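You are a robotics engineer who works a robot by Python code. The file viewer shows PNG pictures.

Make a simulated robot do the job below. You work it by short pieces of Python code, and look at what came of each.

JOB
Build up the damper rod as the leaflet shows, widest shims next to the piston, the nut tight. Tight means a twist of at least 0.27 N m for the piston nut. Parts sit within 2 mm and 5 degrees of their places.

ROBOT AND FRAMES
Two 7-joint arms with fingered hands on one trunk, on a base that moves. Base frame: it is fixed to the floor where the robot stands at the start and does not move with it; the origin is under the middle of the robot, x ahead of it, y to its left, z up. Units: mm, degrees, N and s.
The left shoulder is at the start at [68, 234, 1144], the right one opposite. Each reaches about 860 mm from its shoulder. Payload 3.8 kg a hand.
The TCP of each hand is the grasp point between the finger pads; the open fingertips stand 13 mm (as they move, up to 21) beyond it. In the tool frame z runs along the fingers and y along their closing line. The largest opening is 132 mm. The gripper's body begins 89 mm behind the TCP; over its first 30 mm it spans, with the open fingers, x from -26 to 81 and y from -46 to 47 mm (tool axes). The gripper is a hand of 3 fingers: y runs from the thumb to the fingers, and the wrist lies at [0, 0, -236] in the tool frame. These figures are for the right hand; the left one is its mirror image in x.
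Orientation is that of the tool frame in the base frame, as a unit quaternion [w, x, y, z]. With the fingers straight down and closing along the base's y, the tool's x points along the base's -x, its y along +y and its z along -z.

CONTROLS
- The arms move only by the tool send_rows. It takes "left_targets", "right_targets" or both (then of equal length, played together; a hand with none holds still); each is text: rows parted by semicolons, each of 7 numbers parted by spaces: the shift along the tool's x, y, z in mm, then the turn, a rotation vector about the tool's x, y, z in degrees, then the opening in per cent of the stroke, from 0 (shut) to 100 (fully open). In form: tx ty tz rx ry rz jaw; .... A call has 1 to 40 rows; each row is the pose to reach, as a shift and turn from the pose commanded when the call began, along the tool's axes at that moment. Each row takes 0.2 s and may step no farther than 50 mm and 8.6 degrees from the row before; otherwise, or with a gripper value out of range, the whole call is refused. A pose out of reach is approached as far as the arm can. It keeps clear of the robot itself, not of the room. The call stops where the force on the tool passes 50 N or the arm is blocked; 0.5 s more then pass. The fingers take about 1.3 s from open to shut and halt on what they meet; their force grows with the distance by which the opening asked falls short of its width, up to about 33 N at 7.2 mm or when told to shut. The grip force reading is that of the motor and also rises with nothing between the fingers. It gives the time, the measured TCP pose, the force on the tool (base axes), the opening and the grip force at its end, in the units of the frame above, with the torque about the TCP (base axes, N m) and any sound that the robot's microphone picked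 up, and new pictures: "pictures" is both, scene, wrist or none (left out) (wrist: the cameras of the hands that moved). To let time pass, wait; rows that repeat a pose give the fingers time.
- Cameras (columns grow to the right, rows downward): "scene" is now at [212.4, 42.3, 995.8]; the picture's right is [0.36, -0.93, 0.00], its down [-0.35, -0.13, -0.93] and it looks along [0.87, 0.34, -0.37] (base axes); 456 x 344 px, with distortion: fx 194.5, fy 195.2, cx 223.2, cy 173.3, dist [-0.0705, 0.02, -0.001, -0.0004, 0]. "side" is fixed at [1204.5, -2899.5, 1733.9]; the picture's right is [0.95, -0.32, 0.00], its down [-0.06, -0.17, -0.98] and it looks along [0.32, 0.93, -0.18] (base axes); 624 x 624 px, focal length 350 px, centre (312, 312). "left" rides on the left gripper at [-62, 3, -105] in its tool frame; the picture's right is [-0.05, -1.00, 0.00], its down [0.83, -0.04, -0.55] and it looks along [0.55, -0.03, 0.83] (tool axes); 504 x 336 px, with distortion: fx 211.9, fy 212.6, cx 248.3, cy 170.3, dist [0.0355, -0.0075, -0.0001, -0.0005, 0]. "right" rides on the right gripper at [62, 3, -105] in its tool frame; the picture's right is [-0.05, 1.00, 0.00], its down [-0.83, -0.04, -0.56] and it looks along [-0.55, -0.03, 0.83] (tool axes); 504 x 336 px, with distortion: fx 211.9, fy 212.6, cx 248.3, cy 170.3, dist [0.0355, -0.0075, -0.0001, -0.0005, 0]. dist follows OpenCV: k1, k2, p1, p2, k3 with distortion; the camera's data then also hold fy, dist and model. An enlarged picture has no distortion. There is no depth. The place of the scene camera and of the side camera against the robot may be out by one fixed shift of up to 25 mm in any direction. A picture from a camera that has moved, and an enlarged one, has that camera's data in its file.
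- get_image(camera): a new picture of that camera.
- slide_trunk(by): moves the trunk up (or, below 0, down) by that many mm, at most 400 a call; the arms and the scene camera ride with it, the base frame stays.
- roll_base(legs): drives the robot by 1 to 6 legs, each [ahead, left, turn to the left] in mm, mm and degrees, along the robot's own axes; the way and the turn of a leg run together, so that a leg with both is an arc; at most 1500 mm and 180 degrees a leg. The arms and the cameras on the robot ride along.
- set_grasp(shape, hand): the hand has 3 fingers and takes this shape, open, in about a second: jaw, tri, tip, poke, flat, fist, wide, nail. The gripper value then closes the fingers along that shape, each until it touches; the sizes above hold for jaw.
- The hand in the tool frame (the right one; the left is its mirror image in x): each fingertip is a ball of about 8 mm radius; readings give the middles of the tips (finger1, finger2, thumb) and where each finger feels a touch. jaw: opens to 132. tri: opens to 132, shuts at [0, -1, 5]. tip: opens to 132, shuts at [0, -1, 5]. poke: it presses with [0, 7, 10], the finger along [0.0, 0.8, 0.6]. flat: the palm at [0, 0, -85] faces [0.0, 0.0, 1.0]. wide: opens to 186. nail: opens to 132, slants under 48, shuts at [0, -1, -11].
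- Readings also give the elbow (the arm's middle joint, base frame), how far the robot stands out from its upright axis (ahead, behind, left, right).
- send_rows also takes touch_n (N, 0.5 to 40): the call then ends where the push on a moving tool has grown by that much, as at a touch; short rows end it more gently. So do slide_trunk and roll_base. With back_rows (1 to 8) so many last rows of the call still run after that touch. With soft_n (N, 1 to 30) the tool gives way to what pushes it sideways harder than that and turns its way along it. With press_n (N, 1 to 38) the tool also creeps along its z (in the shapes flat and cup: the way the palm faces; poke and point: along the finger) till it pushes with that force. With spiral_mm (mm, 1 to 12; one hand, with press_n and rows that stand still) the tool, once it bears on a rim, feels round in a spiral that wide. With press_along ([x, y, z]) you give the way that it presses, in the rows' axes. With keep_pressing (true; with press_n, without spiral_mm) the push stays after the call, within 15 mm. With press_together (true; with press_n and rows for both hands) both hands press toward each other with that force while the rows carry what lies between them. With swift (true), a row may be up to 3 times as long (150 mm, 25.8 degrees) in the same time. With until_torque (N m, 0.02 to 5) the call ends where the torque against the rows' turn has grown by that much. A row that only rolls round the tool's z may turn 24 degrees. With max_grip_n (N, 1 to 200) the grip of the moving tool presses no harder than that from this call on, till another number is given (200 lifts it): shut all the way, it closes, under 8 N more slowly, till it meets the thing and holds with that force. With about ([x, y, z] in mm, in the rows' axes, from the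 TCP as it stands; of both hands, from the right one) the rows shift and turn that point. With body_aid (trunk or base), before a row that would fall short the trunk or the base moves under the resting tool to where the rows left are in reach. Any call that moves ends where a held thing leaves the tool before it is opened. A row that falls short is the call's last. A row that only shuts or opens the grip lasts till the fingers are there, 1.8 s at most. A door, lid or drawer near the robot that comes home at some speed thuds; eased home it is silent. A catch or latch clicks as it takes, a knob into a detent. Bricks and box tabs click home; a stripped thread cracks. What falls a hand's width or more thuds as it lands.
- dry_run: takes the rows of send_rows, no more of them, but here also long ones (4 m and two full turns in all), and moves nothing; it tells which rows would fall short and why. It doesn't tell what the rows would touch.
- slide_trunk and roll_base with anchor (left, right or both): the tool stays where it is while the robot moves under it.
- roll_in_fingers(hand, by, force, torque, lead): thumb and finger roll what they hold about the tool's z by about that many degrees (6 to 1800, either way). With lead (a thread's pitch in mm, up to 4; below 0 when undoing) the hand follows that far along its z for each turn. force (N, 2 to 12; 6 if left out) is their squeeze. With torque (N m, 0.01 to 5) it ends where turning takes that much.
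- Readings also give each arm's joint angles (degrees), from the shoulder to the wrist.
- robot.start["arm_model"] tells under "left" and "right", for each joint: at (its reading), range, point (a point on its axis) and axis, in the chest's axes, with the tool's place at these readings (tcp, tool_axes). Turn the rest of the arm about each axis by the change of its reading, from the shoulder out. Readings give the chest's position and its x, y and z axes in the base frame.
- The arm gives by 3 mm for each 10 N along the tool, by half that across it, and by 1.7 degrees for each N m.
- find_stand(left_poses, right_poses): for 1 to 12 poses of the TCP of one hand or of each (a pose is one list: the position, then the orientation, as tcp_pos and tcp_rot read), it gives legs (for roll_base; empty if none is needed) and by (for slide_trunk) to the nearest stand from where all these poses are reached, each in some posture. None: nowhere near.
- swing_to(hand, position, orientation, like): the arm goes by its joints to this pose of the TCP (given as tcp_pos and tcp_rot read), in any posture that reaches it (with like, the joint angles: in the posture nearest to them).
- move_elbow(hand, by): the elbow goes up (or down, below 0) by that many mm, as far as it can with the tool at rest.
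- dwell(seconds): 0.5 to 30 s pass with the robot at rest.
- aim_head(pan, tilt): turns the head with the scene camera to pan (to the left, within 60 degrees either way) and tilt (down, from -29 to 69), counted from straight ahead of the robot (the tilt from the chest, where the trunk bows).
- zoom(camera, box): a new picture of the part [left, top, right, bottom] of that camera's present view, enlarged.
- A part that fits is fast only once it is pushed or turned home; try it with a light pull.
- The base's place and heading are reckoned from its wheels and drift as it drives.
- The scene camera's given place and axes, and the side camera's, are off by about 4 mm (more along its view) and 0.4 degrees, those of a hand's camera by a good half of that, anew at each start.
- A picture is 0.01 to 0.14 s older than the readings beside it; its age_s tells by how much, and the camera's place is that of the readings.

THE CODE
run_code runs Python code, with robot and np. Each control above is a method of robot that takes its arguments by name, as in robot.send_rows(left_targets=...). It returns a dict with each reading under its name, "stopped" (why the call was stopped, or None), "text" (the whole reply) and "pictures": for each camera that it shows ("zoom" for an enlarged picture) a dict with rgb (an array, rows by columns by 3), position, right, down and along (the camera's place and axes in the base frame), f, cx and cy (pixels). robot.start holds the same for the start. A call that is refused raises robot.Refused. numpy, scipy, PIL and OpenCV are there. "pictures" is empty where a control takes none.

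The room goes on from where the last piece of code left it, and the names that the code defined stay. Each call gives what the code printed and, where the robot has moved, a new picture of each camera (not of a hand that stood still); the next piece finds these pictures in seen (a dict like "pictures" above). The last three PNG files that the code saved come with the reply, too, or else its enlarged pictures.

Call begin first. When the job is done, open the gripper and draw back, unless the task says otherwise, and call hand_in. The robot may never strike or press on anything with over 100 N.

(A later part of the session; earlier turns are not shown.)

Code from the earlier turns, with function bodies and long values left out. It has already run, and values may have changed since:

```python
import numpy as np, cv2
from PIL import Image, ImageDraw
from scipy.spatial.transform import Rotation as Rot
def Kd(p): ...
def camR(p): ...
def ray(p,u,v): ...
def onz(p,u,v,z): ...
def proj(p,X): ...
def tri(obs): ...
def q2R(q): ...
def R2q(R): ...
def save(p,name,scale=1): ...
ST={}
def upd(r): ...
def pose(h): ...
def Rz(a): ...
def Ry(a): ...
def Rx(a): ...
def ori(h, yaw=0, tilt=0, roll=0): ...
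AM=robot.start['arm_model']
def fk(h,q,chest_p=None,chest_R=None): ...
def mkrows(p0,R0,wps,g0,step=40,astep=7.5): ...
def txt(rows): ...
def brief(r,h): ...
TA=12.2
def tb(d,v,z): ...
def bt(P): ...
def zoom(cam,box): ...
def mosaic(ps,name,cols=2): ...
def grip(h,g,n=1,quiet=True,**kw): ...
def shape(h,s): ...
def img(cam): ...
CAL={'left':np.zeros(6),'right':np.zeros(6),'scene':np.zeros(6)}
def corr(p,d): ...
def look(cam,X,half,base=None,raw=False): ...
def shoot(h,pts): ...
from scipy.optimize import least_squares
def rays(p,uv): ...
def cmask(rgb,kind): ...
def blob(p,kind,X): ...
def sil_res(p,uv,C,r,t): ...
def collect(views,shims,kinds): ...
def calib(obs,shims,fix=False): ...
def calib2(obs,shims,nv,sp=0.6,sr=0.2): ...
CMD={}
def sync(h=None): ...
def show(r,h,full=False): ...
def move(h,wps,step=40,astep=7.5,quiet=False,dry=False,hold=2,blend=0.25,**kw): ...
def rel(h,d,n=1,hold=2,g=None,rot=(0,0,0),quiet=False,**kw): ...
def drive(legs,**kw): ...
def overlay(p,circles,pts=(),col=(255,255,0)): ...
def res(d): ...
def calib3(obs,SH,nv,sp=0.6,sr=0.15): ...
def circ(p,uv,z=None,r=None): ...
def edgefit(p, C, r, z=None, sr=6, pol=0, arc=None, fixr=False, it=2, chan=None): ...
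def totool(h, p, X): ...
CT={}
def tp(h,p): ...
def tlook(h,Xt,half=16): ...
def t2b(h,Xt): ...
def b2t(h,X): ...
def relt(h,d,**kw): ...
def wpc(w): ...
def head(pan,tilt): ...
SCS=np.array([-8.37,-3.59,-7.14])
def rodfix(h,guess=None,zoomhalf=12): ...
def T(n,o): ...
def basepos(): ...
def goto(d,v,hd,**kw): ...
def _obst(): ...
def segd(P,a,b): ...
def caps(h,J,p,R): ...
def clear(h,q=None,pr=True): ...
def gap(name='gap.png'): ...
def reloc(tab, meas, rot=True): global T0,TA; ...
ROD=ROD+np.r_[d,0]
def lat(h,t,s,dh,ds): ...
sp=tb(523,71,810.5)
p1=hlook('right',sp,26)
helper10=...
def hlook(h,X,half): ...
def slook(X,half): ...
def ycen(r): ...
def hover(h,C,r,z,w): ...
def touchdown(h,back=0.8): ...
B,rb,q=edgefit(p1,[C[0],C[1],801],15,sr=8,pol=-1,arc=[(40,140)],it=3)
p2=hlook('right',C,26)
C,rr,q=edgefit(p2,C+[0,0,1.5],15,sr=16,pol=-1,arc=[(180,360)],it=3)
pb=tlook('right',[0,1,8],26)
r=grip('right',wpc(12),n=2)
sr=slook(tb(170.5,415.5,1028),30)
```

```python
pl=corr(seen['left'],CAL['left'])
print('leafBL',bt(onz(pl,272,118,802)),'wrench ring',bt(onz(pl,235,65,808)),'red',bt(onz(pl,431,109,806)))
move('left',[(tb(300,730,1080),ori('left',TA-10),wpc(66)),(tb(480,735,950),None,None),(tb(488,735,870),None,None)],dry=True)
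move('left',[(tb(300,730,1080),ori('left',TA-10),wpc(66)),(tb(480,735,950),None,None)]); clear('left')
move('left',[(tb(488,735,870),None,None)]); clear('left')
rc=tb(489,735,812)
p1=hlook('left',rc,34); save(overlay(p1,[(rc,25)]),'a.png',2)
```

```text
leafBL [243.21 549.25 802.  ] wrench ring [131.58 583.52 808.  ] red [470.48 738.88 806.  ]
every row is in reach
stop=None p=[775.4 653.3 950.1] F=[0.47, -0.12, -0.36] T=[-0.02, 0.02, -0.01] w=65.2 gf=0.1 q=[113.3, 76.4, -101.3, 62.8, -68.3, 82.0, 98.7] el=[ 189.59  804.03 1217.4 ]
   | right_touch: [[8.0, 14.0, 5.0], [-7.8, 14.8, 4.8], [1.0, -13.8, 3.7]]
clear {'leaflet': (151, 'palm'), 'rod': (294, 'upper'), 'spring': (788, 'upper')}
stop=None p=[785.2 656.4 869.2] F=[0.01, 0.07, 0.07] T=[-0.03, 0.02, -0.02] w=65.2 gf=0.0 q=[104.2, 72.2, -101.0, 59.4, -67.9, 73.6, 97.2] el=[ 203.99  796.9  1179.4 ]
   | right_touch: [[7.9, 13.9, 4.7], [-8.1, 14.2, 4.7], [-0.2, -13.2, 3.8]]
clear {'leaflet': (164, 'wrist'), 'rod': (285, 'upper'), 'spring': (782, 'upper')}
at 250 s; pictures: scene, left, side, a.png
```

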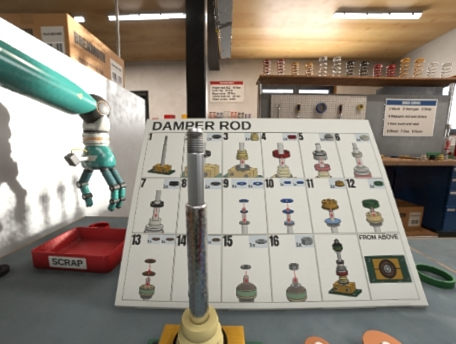

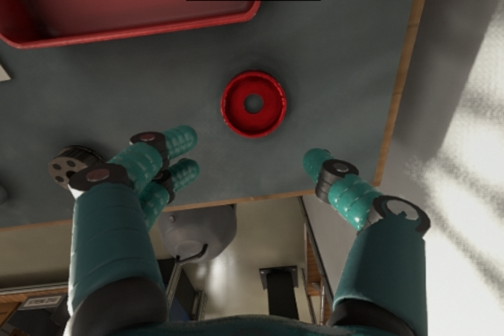

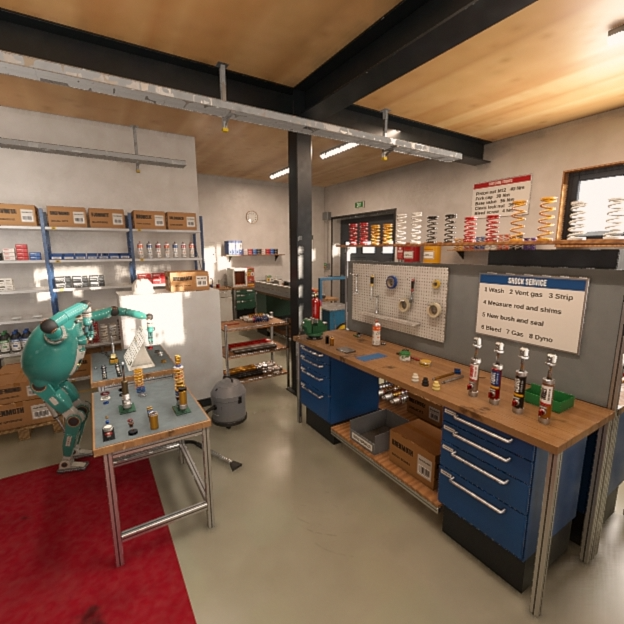

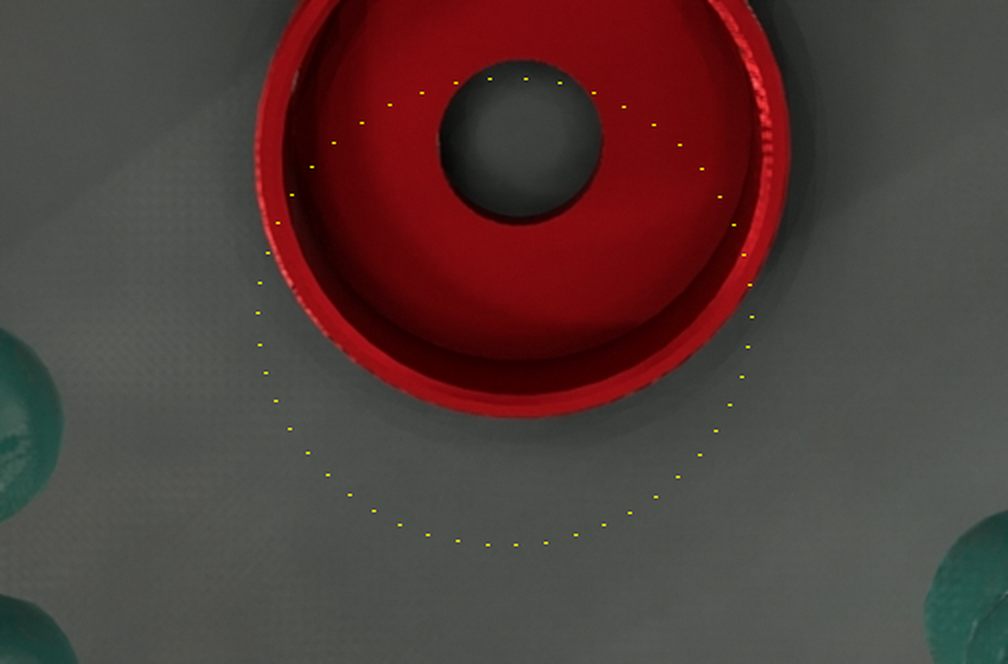

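```python
RED=(1,-1,0)
C,rr=circ(p1,[(127.5,75),(395,75),(260,209),(165,176),(350,181)],812.5); print(bt(C),rr)
C,rr,q=edgefit(p1,C,rr,sr=4,pol=-1,arc=[(180,360)],chan=RED); print(bt(C),rr,q)
H,hr,q=edgefit(p1,[C[0],C[1],803.5],8.3,sr=8,pol=1,arc=[(20,160)],chan=RED,it=3); print(bt(H),hr,q)
reloc([(489,735),(253,549.5),(145,583),(170.5,415.5)],[C,onz(pl,272,118,802),onz(pl,235,65,808),tb(162,418,0)])
hover('left',(C+H)/2,26,832,66)
p2=hlook('left',C,36); C,rr,q=edgefit(p2,C,rr,sr=14,pol=-1,arc=[(180,360)],it=3,chan=RED); print(bt(C),rr,q,b2t('left',C))
B,rb,q=edgefit(p2,[C[0],C[1],801],rr,sr=8,pol=-1,arc=[(40,140)],it=3,chan=RED); print(bt(B),rb,q)
mosaic([overlay(p2,[(C,rr),(B,rb)]),slook(C,40)],'a.png')
```

```text
[473.68 738.59 812.5 ] 25.85820056620406
[472.95 738.5  812.5 ] 25.704752595117885 1.0
[472.9  738.59 803.5 ] 8.280948183829954 1.0
frame [ 445.18 -161.75    0.  ] 11.993618771622756
[487.88 732.8  812.5 ] 25.624908590221473 0.98 [ 0.86  1.46 19.5 ]
[488.76 732.7  801.  ] 26.411865181175237 1.0
at 251 s; pictures: scene, left, side, a.png
```

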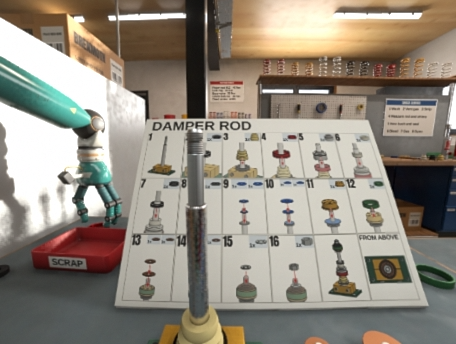

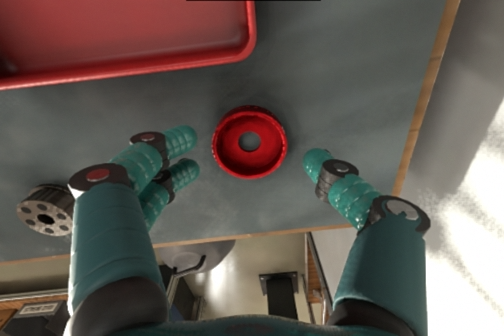

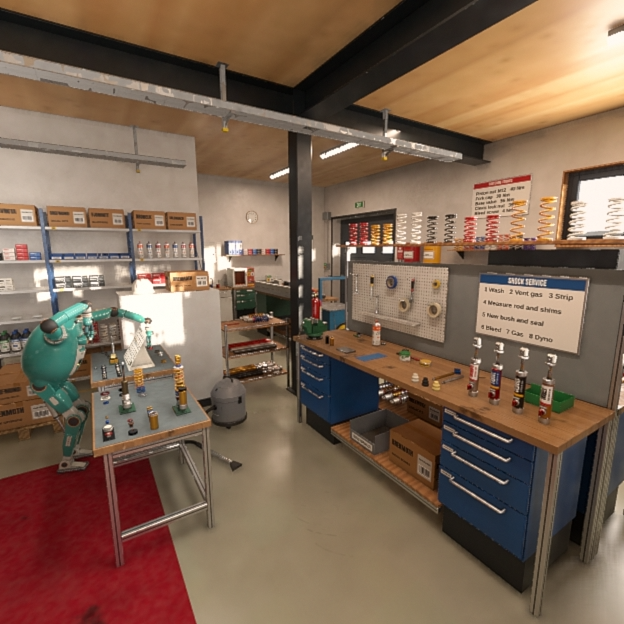

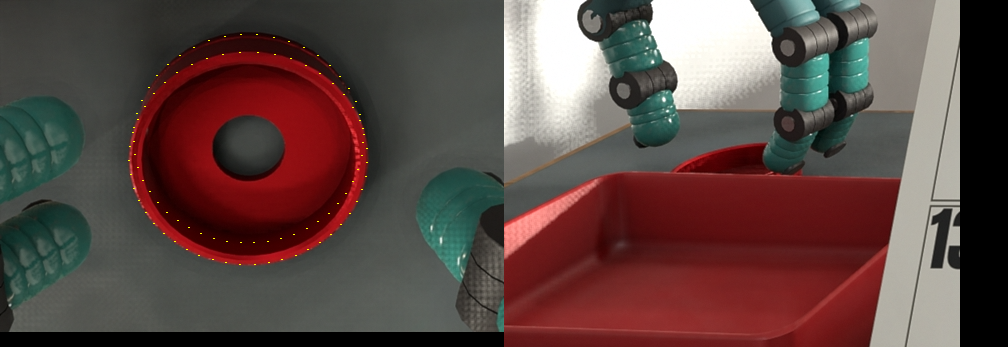

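```python
hover('left',C,25.7,826,66); touchdown('left')
r=grip('left',wpc(36),n=3,max_grip_n=10); show(r,'left')
rel('left',(0,0,40),n=5)
t0=tlook('left',[0,1,10],30)
Rim,rr,q=edgefit(t0,[0,1,2.5],25.7,sr=12,pol=-1,arc=[(215,325)],it=3,chan=RED); print(Rim,rr,q)
H,hr,q=edgefit(t0,[0,1,11.5],8.3,sr=12,pol=1,arc=[(10,170)],it=3,chan=RED); print(H,hr,q)
save(overlay(t0,[(H,hr),(Rim,rr)]),'b.png')
assert ST['left_finger_force']>5 and q>0.7
ROD=tb(170.5,415.5,1028)
Rg=ori('left',TA-80)
wp=[(tb(470,735,950),None,None),(tb(300,700,1070),ori('left',TA-45),None),(tb(200,470,1070),Rg,None),(ROD-Rg@np.array([-38,1,30.]),None,None)]
move('left',wp,dry=True)
```

```text
stop=Y:stopped in row 8 (left hand): the force on the tool changed by as much as was asked; the commanded pose now li p=[769.8 657.  814.1] F=[0.3, -0.8, -0.4] T=[0.0, -0.01, 0.0] w=65.4 gf=0.1
   | left_touch: [-, [10.9, 42.0, 15.0], -]
   | right_touch: [[8.1, 13.6, 5.3], [-7.3, 13.9, 4.7], [0.1, -13.0, 4.4]]
stop=None p=[769.9 657.4 814.6] F=[-0.16, 0.11, 0.23] T=[0.01, 0.0, 0.04] w=44.2 gf=10.1
   | left_touch: [[-9.8, 25.1, 5.3], [8.9, 23.7, 5.1], [-0.5, -24.1, 4.1]]
   | right_touch: [[7.6, 13.7, 5.5], [-8.5, 13.8, 4.5], [1.0, -13.0, 3.8]]
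stop=None p=[769.3 657.8 855. ] F=[0.59, 0.0, -0.26] T=[-0.02, 0.04, 0.0] w=44.4 gf=9.8
   | left_touch: [[-10.5, 24.6, 5.3], [8.2, 24.4, 5.9], [-0.1, -25.1, 4.2]]
   | right_touch: [[8.5, 14.3, 5.1], [-7.9, 14.1, 5.4], [-0.7, -12.5, 3.8]]
[0.1  1.21 2.5 ] 25.506256533109216 1.0
[-0.62  1.29 11.5 ] 8.37464531527356 1.0
every row is in reach
at 258 s; pictures: scene, left, side, b.png
```

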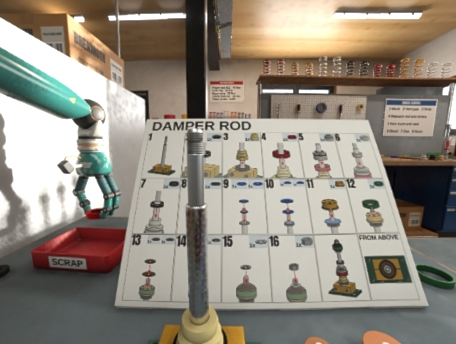

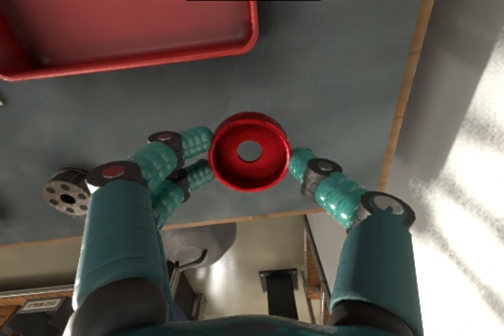

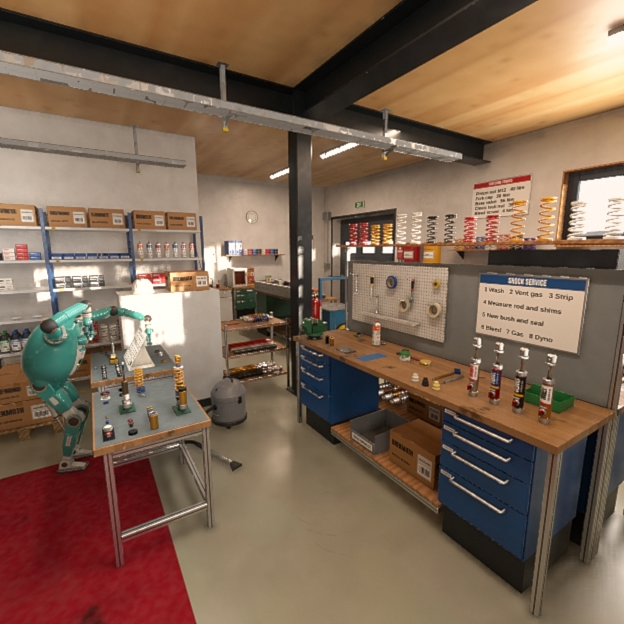

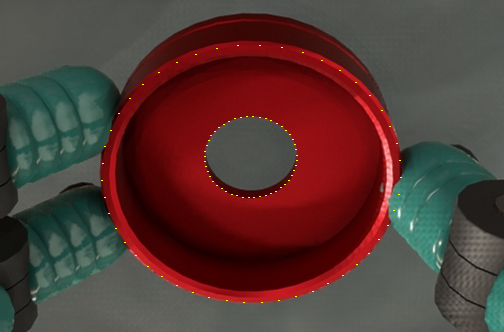

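```python
helper11 = r'''
def rodmodel(p,X,parts=('side','top','thread','shoulder'),zmin=-54):
    o=p['position']; u=np.r_[(X-o)[:2],0]; dist=np.linalg.norm(u); u/=dist; w=np.array([-u[1],u[0],0]); P=[];N=[]
    def arc(r,z,lo,hi,n):
        for a in np.radians(np.linspace(lo,hi,n)):
            e=np.cos(a)*u+np.sin(a)*w; P.append(X+[0,0,z]+r*e); N.append(X+[0,0,z]+(r+.2)*e)
    if 'side' in parts:
        for z in np.linspace(-4,max(zmin,-45),16):
            for s in (-1,1):
                a=s*np.arccos(-5.85/dist); e=np.cos(a)*u+np.sin(a)*w; P.append(X+[0,0,z]+5.85*e); N.append(X+[0,0,z]+6.05*e)
    if 'top' in parts: arc(4.3,0,0,350,36)
    if 'thread' in parts: arc(5.85,-18.3,120,240,16)
    if 'shoulder' in parts: arc(7.0,-54,110,250,16); arc(7.95,-54.8,110,250,16)
    a=proj(p,P); n=proj(p,N)-a; n/=np.linalg.norm(n,axis=1)[:,None]; return a,n
def findrod(p,X,rng=8,**kw):
    g=cv2.GaussianBlur(np.log(np.asarray(p['rgb']).astype(np.float32).mean(2)+15),(0,0),1.3)
    gx=cv2.Sobel(g,cv2.CV_32F,1,0)/8; gy=cv2.Sobel(g,cv2.CV_32F,0,1)/8; X=np.array(X,float)
    for R_,st in ((rng,0.25),(0.4,0.08)):
        a0,n=rodmodel(p,X,**kw); ax=rodmodel(p,X+[1,0,0],**kw)[0]-a0; ay=rodmodel(p,X+[0,1,0],**kw)[0]-a0
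        s=np.arange(-R_,R_+1e-6,st); DX,DY=[m.ravel() for m in np.meshgrid(s,s)]
        UV=(a0[None]+DX[:,None,None]*ax[None]+DY[:,None,None]*ay[None]).astype(np.float32)
        v=cv2.remap(gx,UV[...,0],UV[...,1],cv2.INTER_LINEAR)*n[:,0]+cv2.remap(gy,UV[...,0],UV[...,1],cv2.INTER_LINEAR)*n[:,1]
        sc=np.tanh(np.abs(v)/0.04).mean(1); k=sc.argmax(); X=X+[DX[k],DY[k],0]
    return X,round(float(sc[k]),2)
def drawrod(p,X,circles=(),**kw):
    im=Image.fromarray(overlay(p,circles)); d=ImageDraw.Draw(im)
    for u,v in rodmodel(p,X,**kw)[0]: d.point((u,v),fill=(255,0,255)); d.point((u+1,v),fill=(255,0,255))
    return np.array(im)
'''
open('helpers.py','a').write(helper11); exec(helper11)
move('left',wp,step=30); clear('left')
t1=hlook('left',ROD-[0,0,15],16); X,sc=findrod(t1,ROD); print(bt(X),sc)
save(drawrod(t1,X),'a.png',2)
```

```text
stop=None p=[ 541.5  245.5 1055.3] F=[0.19, -0.43, -0.22] T=[-0.01, -0.02, -0.02] w=44.3 gf=9.6 q=[138.1, 54.9, -86.2, 117.9, -59.2, 81.6, 111.7] el=[ 213.13  675.41 1320.  ]
   | left_touch: [[-10.0, 25.1, 5.7], [9.5, 24.9, 4.8], [0.0, -24.7, 4.4]]
   | right_touch: [[8.0, 14.5, 4.6], [-7.9, 13.5, 5.5], [-0.1, -14.8, 3.5]]
clear {'leaflet': (199, 'palm'), 'rod': (117, 'palm'), 'spring': (493, 'palm')}
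[ 173.83  420.33 1028.  ] 0.68
at 264 s; pictures: scene, left, side, a.png
```

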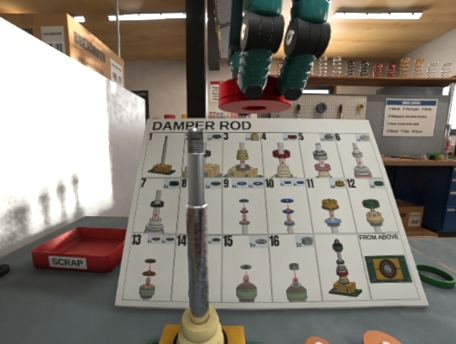

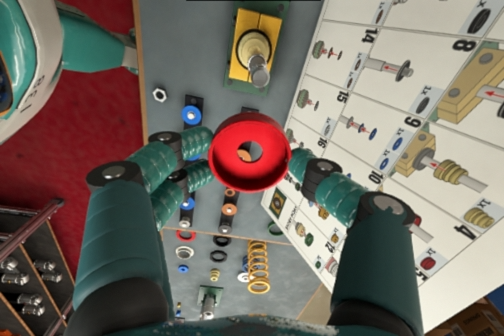

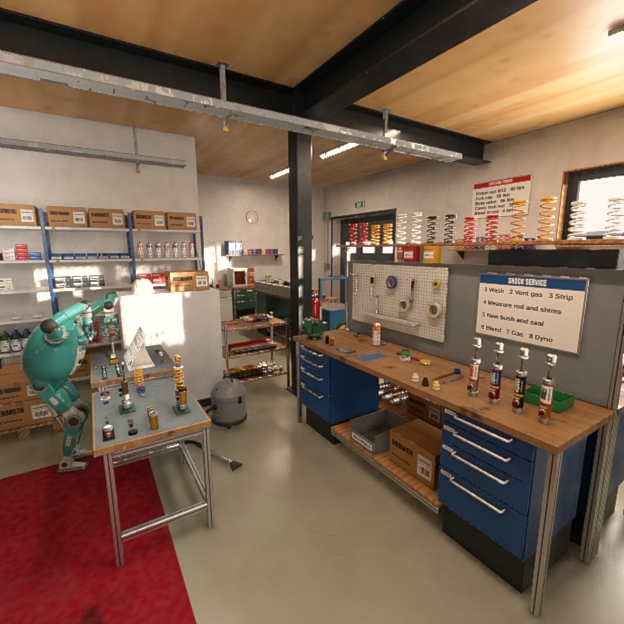

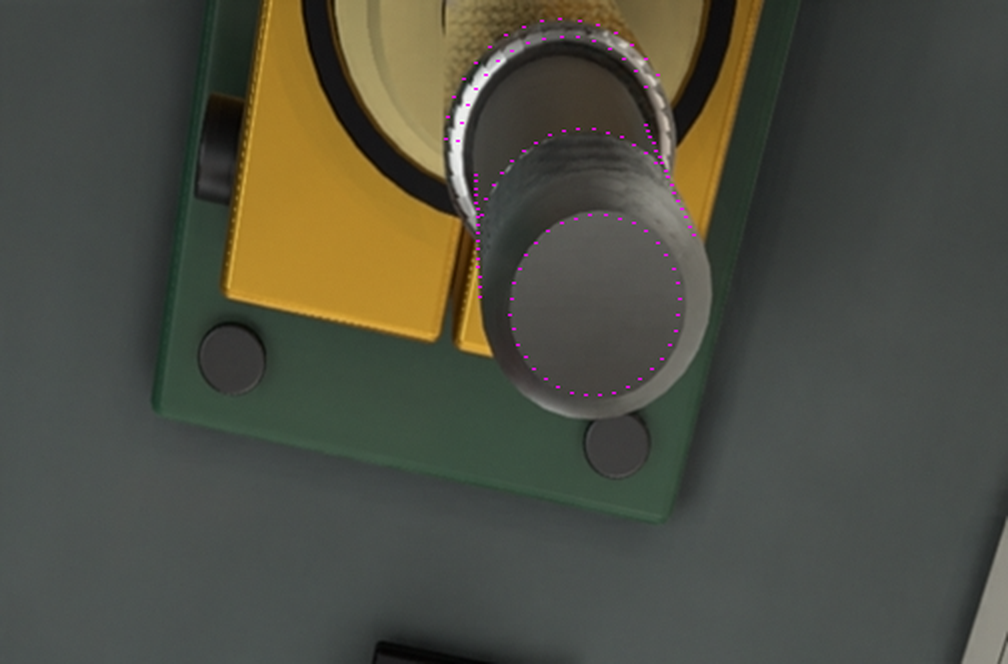

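```python
ROD=X.copy(); HOLE=np.array([-0.3,1.25,14.5])
def over(h,HOLE,gapz):
    p,R=CMD[h]; d=ROD+[0,0,gapz]-R@HOLE-p
    rel(h,[d[0],d[1],0],n=max(1,int(np.hypot(d[0],d[1])/12)),hold=0,quiet=True); return rel(h,[0,0,d[2]],n=max(1,int(abs(d[2])/4)),touch_n=3,quiet=True)
def check(h,HOLE,rh=8.3,zs=3,half=14,parts=('top','side'),rng=3.5,hs=25):
    Hb=t2b(h,HOLE); t=hlook(h,Hb,half); X,sc=findrod(t,ROD,rng=rng,parts=parts); s=slook(Hb,hs)
    print('rod-hole (tool)',(b2t(h,X)-HOLE),sc)
    mosaic([cv2.resize(drawrod(t,X,[(Hb,rh)],parts=parts),None,fx=1.5,fy=1.5,interpolation=cv2.INTER_CUBIC),cv2.resize(np.asarray(s['rgb']),None,fx=1.5,fy=1.5,interpolation=cv2.INTER_CUBIC)],'a.png')
    return t,s,X
over('left',HOLE,4)
t,s,X=check('left',HOLE,parts=('top',))
```

```text
rod-hole (tool) [-0.06 -0.29  4.  ] 0.9
at 266 s; pictures: scene, left, side, a.png
```

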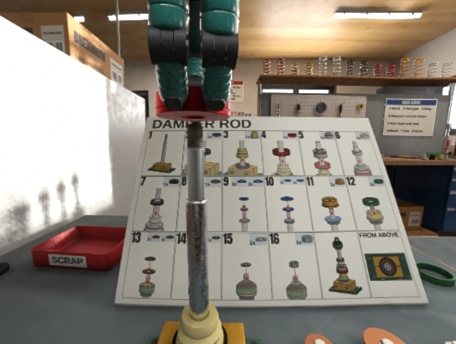

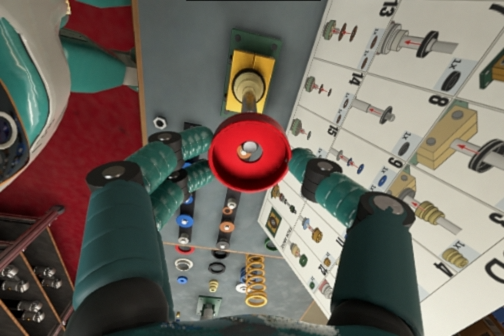

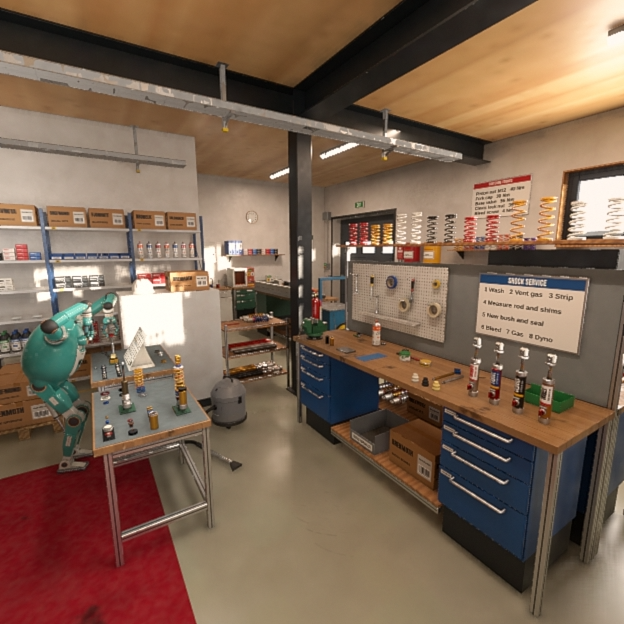

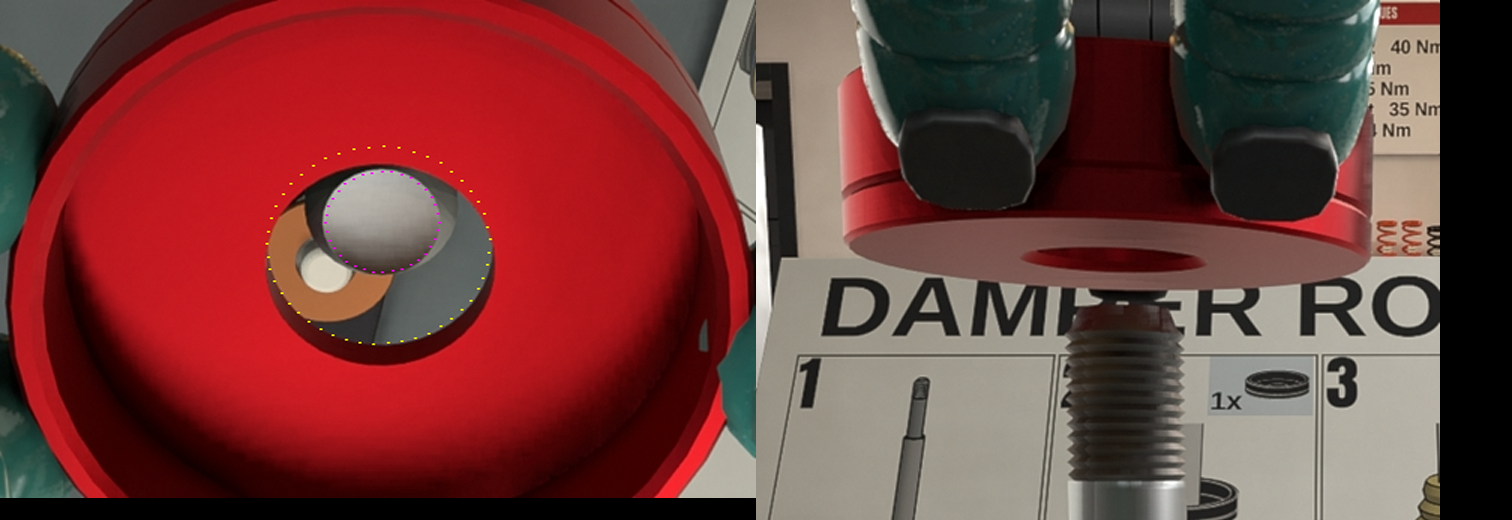

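```python
def lat(t,s,dh,ds):
    hr=np.array(t['right']).copy(); hr[2]=0; hr/=np.linalg.norm(hr); sr_=np.cross(np.r_[(ROD-s['position'])[:2],0],[0,0,1]); sr_/=np.linalg.norm(sr_)
    return np.r_[np.linalg.solve(np.array([hr[:2],sr_[:2]]),[dh,ds]),0]
def nudge(h,t,s,dh,ds):
    global ROD
    d=lat(t,s,dh,ds); rel(h,d,hold=1,quiet=True); ROD=ROD+d
nudge('left',t,s,0.3,0.9)
r=rel('left',[0,0,-12],n=6,touch_n=3,hold=0,quiet=True); print(r['stopped'])
if not r['stopped']: r=rel('left',[0,0,-43],n=14,touch_n=3,hold=1)
t,s,X=check('left',HOLE,parts=('side','thread'),half=20)
```

```text
None
stop=None p=[532.5 284.2 987.6] F=[0.0, -0.5, -0.8] T=[0.05, -0.01, 0.0] w=44.3 gf=10.1
   | left_touch: [[-9.6, 25.5, 5.1], [8.9, 23.7, 5.8], [0.5, -24.7, 4.3]]
   | right_touch: [[7.7, 14.5, 4.7], [-8.8, 13.9, 5.7], [-0.1, -13.4, 4.1]]
rod-hole (tool) [ -0.54   0.56 -51.  ] 0.72
at 271 s; pictures: scene, left, side, a.png
```

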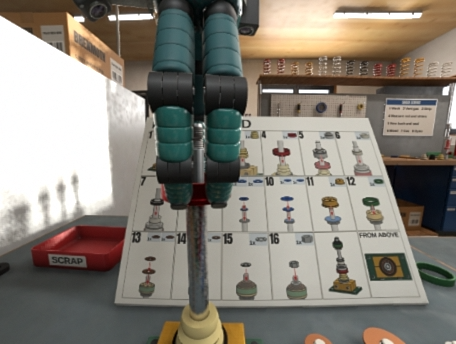

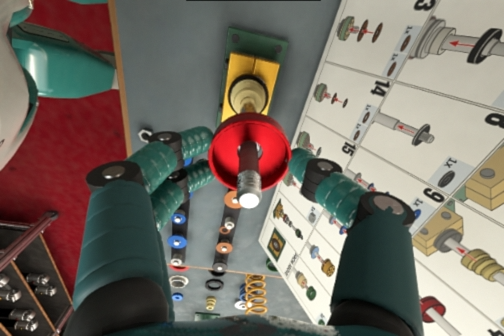

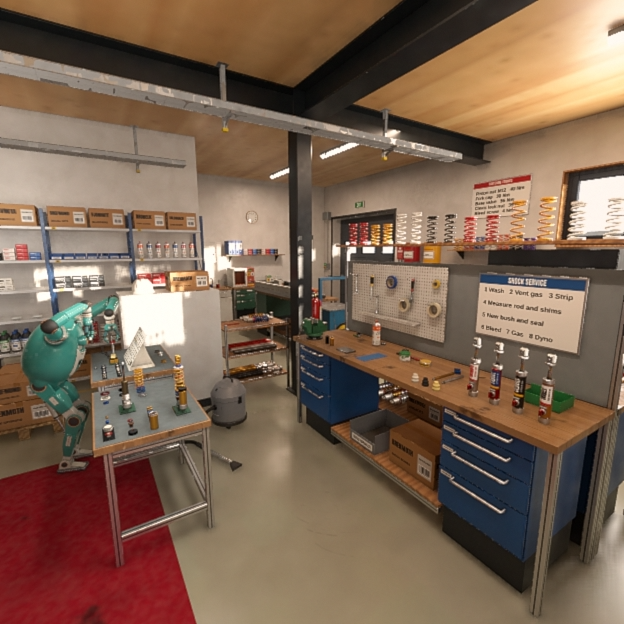

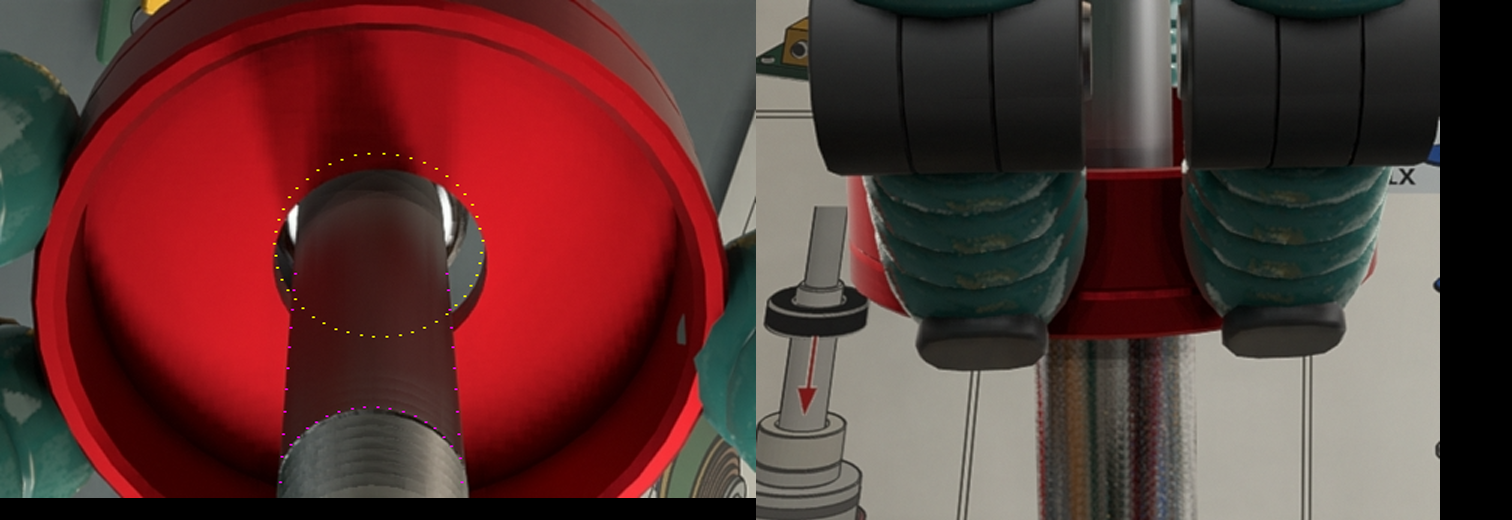

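```python
nudge('left',t,s,-0.6,0.1)
def deep(h,wopen,zt=-80):
    r=rel(h,[0,0,-8],n=8,touch_n=4,hold=0,quiet=True)
    if r['stopped']: show(r,h); return False
    dz=b2t(h,ROD)[2]-zt
    r=rel(h,[0,0,-dz],n=int(dz/2.2)+1,touch_n=5,hold=2)
    if r['stopped']: return False
    r=grip(h,wpc(wopen),n=4); show(r,h)
    r=rel(h,[0,0,125],n=6,touch_n=6); return not r['stopped']
ok=deep('left',60); print(ok)
head(15,35)
s1=slook([ROD[0],ROD[1],870],45); save(overlay(s1,[([ROD[0],ROD[1],875+12],25.6)]),'a.png',2)
```

```text
stop=None p=[530.7 282.6 947.1] F=[0.31, 0.45, -0.74] T=[0.0, -0.03, 0.02] w=45.2 gf=10.1
   | left_touch: [[-9.9, 25.0, 5.0], [9.0, 23.9, 3.9], [0.9, -25.2, 3.9]]
   | right_touch: [[8.5, 14.5, 5.1], [-8.5, 13.6, 5.3], [-0.3, -13.9, 3.6]]
stop=None p=[530.8 282.6 947.2] F=[-0.11, 0.07, 0.02] T=[0.0, -0.02, -0.01] w=59.9 gf=0.1
   | right_touch: [[7.5, 14.4, 4.9], [-7.9, 14.0, 5.5], [-0.2, -13.4, 3.2]]
stop=None p=[ 527.7  283.5 1072.8] F=[0.17, 0.21, 0.36] T=[0.0, -0.02, 0.0] w=59.9 gf=0.1
   | right_touch: [[7.5, 14.6, 5.3], [-8.8, 13.8, 5.4], [0.1, -14.2, 4.1]]
True
at 286 s; pictures: scene, left, side, a.png
```

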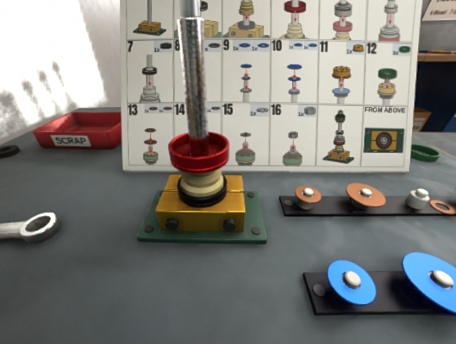

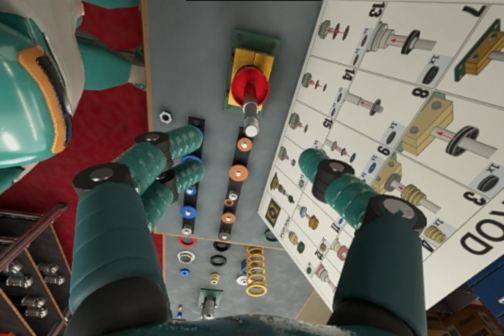

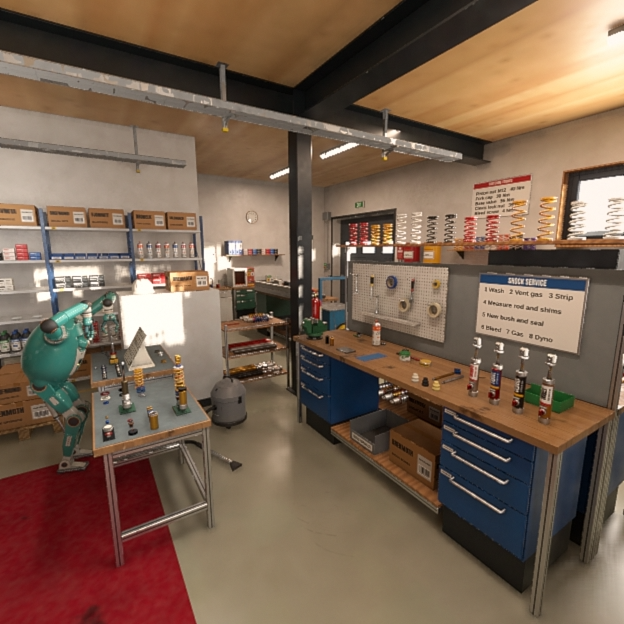

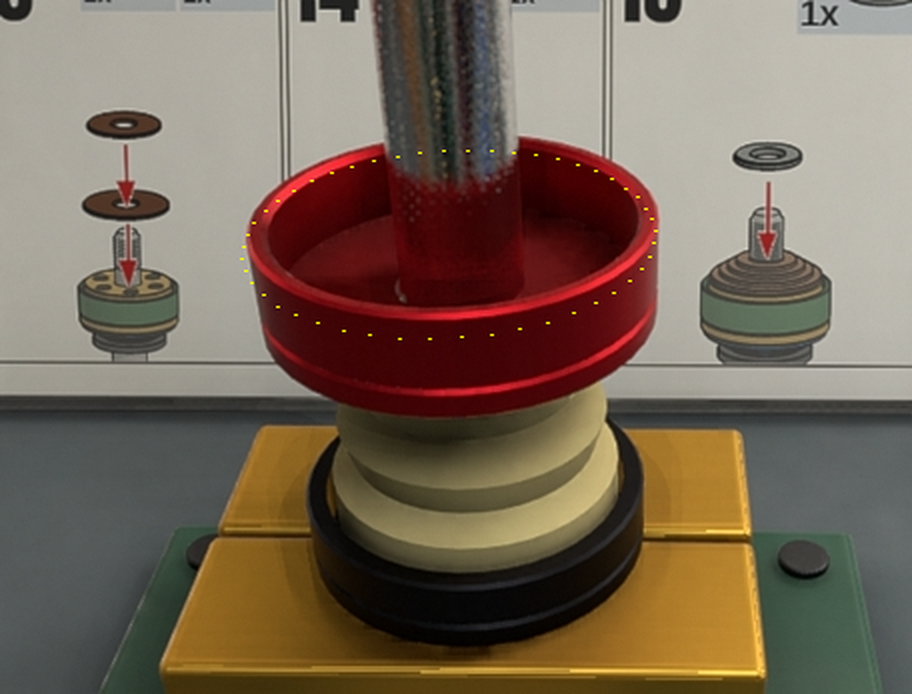

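```python
reloc([(170.5,415.5)],[ROD],rot=False); print(basepos())
move('left',[(tb(171,440,1115),None,None),(tb(170,600,1115),ori('left',TA-45),None)],quiet=True)
head(35,-10)
drive([[0,0,-24]])
zg=gap(); print(basepos(), bt(fk('left',ST['left_joint angles'])[2][1]), bt(pose('left')[0]))
```

```text
frame [ 447.57 -157.36    0.  ] 11.993618771622756
(array([-177.63,  411.55]), -12.593618771622756)
base [-180.49  410.11    0.  ] hd -36.3 stop None [346.0, 280.0, 582.0, 602.0]
(array([-180.49,  410.11]), -36.29361877162276) [  12.56  557.8  1151.84] [ 216.6   441.99 1113.9 ]
at 291 s; pictures: scene, right, left, side, gap.png
```

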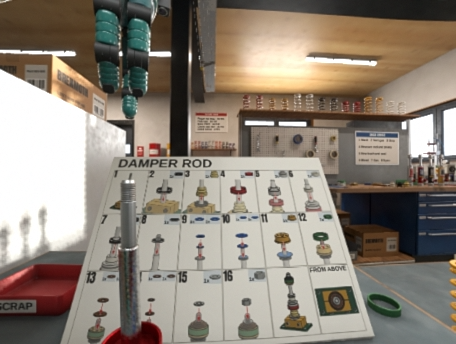

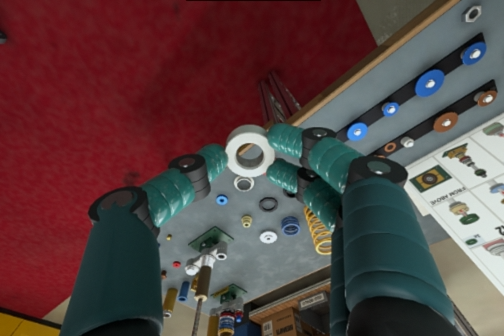

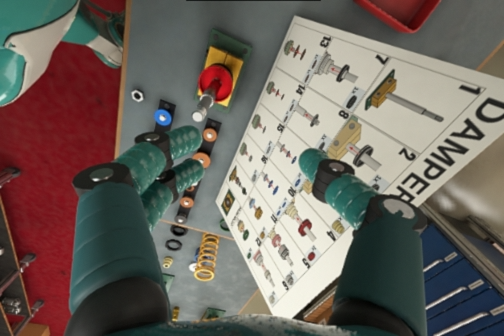

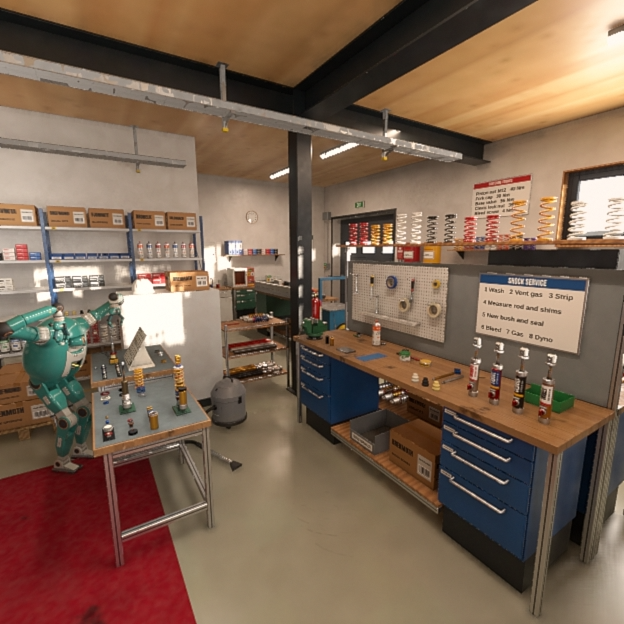

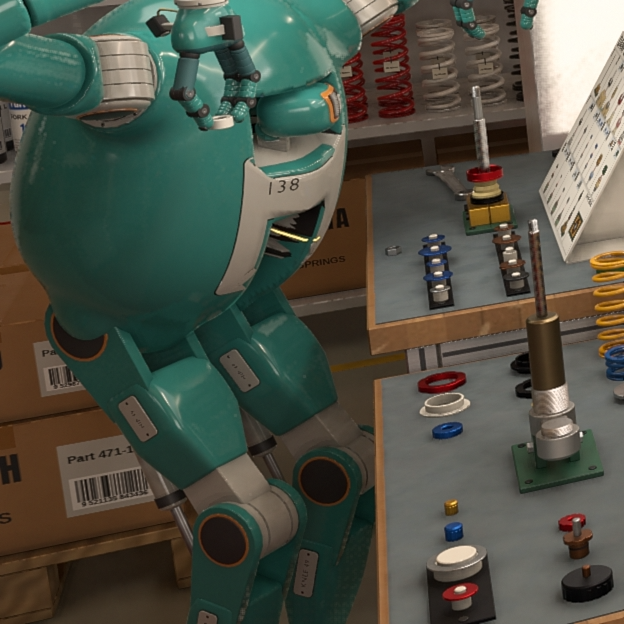

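```python
def ik(h,p,R,q0,elz=None):
    lo,hi=np.array(AM[h]['range']).T
    def f(q):
        P,Rr,J=fk(h,q); e=[(P-p),Rot.from_matrix(Rr@R.T).as_rotvec()*200,(q-q0)*0.002]
        if elz is not None: e.append([(J[3][2]-elz)*0.05])
        return np.concatenate(e)
    s=least_squares(f,np.clip(q0,lo+.1,hi-.1),bounds=(lo,hi)); return s.x,np.linalg.norm(s.fun[:6])
q0=np.array(ST['left_joint angles'])
for yaw in (-90,):
  for elz in (1180,1220,1250,1280,1330):
    q,e=ik('left',tb(540,447,820),ori('left',TA+yaw),q0,elz); print(yaw,elz,q,round(e,1),bt(fk('left',q)[2][3]),clear('left',q,False))
move('left',[(tb(400,470,1130),ori('left',TA-80),wpc(66)),(tb(535,480,1120),ori('left',TA-90),None)],dry=True)
```

```text
-90 1180 [ 103.64   75.81 -108.88   70.43  -67.12   63.27   45.92] 0.0 [ 331.98  622.81 1179.97] {'leaflet': (29, 'fore'), 'rod': (170, 'upper'), 'spring': (538, 'palm')}
-90 1220 [ 118.85   69.35 -138.61   69.84  -46.86   52.88   37.93] 0.0 [ 329.99  583.48 1219.86] {'leaflet': (45, 'fore'), 'rod': (170, 'upper'), 'spring': (538, 'palm')}
-90 1250 [ 122.2    66.28 -147.     69.67  -38.93   50.05   34.04] 0.1 [ 328.27  567.75 1229.83] {'leaflet': (47, 'fore'), 'rod': (169, 'upper'), 'spring': (538, 'palm')}
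-90 1280 [ 122.22   66.3  -147.     69.71  -38.97   50.03   34.08] 0.1 [ 328.24  567.83 1229.92] {'leaflet': (47, 'fore'), 'rod': (169, 'upper'), 'spring': (538, 'palm')}
-90 1330 [ 122.25   66.32 -147.     69.78  -39.04   50.     34.13] 0.3 [ 328.2   567.98 1230.06] {'leaflet': (47, 'fore'), 'rod': (169, 'upper'), 'spring': (538, 'palm')}
every row is in reach
at 291 s; pictures: scene, side
```

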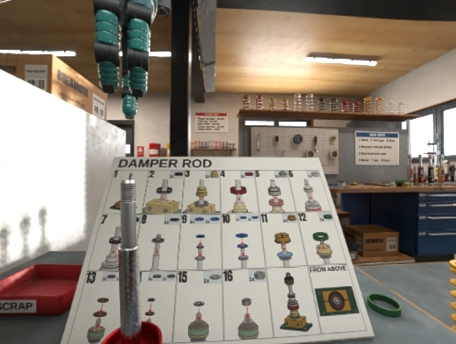

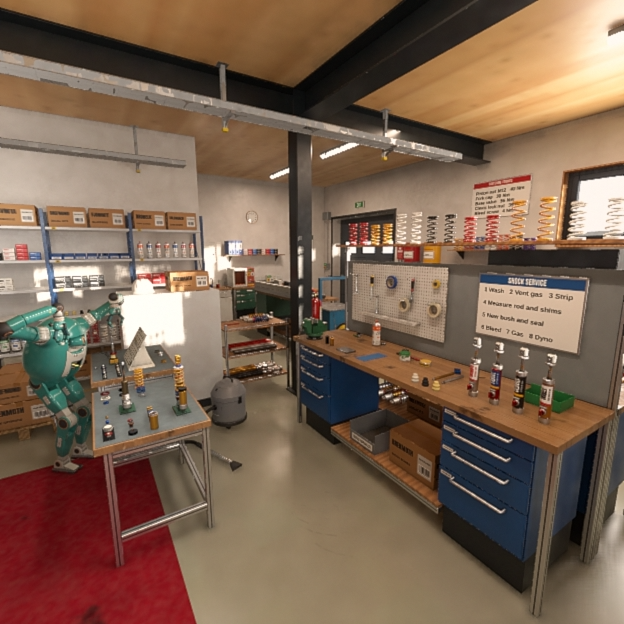

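```python
move('left',[(tb(400,470,1130),ori('left',TA-80),wpc(62)),(tb(535,460,1120),ori('left',TA-90),None)],step=30); clear('left')
pl=corr(img('left'),CAL['left']); save(pl,'a.png',2)
```

```text
stop=None p=[ 876.7  404.6 1120.5] F=[0.44, -0.16, 0.14] T=[-0.02, 0.03, 0.03] w=61.2 gf=0.1 q=[125.4, 80.3, -89.3, 58.8, -74.6, 106.0, 42.2] el=[ 306.52  631.85 1265.5 ]
   | right_touch: [[8.4, 15.4, 5.2], [-8.3, 13.6, 4.7], [-0.5, -12.3, 3.8]]
clear {'leaflet': (172, 'palm'), 'rod': (192, 'upper'), 'spring': (630, 'palm')}
at 294 s; pictures: scene, left, side, a.png
```

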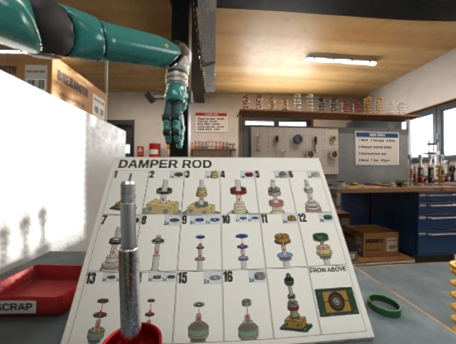

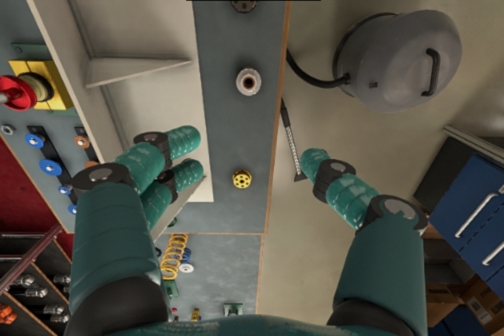

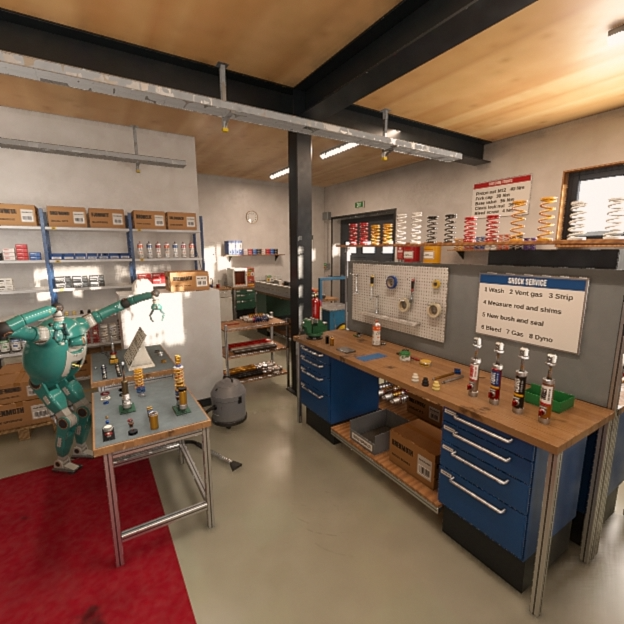

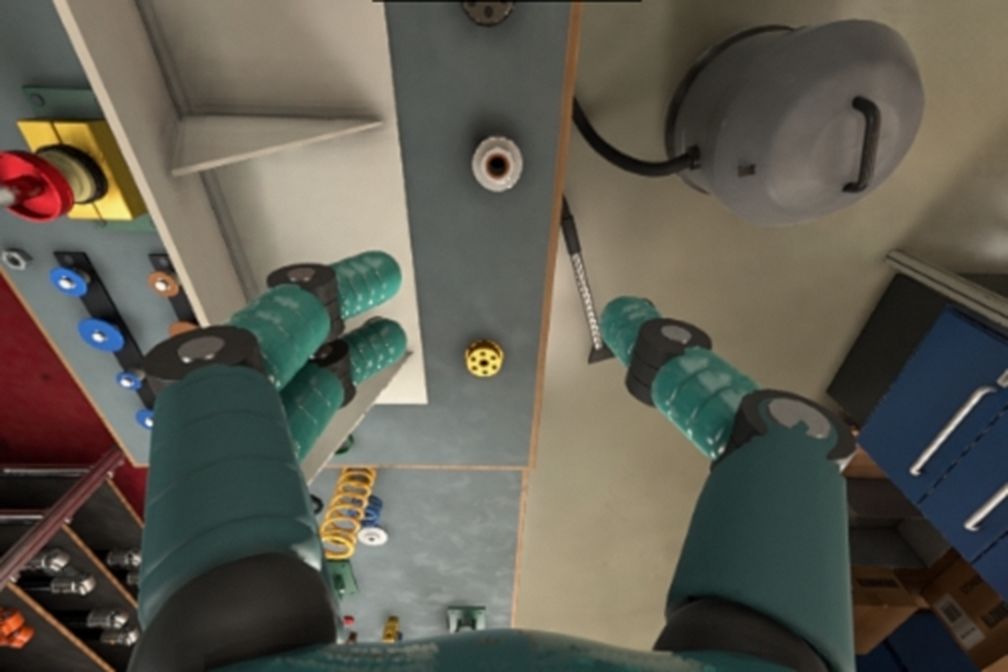

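```python
m=[onz(pl,213,202,803),onz(pl,242,179.5,818),onz(pl,34.5,141,821)]
print([bt(x) for x in m], 'blue1 was',(94.3,301.5)); seal=onz(pl,248.7,82.3,830); print(bt(seal))
reloc([(451.3,130.5),(525,209),(94.3,301.5)],m); print(bt(seal),'top edge',bt(onz(pl,28,0,1068)),bt(onz(pl,100,160,1068)))
move('left',[([seal[0],seal[1],980],ori('left',TA-90),None)],step=25); clear('left')
r=upd(robot.move_elbow(hand='left',by=60)); show(r,'left',True); clear('left')
move('left',[([seal[0],seal[1],880],None,None)],step=20); clear('left')
p1=hlook('left',seal-[0,0,12],34); save(p1,'a.png',2)
```

```text
[array([452.86, 132.72, 803.  ]), array([528.8 , 222.47, 818.  ]), array([ 95.19, 303.9 , 821.  ])] blue1 was (94.3, 301.5)
[534.57 445.05 830.  ]
frame [ 452.86 -155.79    0.  ] 12.897071390767362
[536.02 436.23 830.  ] top edge [ 404.09  524.65 1068.  ] [ 405.68  415.71 1068.  ]
stop=None p=[878.  388.4 978.8] F=[0.02, -0.12, 0.06] T=[-0.01, 0.0, 0.02] w=61.2 gf=0.1 q=[113.5, 83.0, -94.6, 72.8, -72.2, 86.4, 49.3] el=[ 321.09  641.82 1223.7 ]
   | right_touch: [[8.1, 15.3, 5.0], [-8.1, 14.0, 5.2], [0.2, -13.1, 3.7]]
clear {'leaflet': (88, 'palm'), 'rod': (182, 'upper'), 'spring': (553, 'palm')}
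stop=None p=[878.9 389.1 977.9] F=[-0.3, -0.4, -0.3] T=[-0.03, 0.02, -0.03] w=61.2 gf=0.1 q=[134.3, 77.2, -132.3, 71.7, -54.6, 73.8, 42.8] el=[ 306.21  616.7  1280.2 ]
   | right_touch: [[7.9, 13.5, 4.7], [-8.0, 14.0, 4.6], [-0.1, -13.5, 4.1]]
clear {'leaflet': (89, 'palm'), 'rod': (195, 'upper'), 'spring': (553, 'palm')}
stop=None p=[878.2 388.2 879.1] F=[0.12, 0.12, -0.06] T=[0.02, -0.02, 0.05] w=61.2 gf=0.1 q=[119.3, 77.2, -123.6, 73.9, -60.0, 64.6, 45.6] el=[ 328.67  614.43 1230.3 ]
   | right_touch: [[7.5, 14.7, 5.3], [-7.9, 14.1, 4.9], [-0.2, -12.4, 4.0]]
clear {'leaflet': (72, 'fore'), 'rod': (180, 'upper'), 'spring': (531, 'palm')}
at 299 s; pictures: scene, left, side, a.png
```

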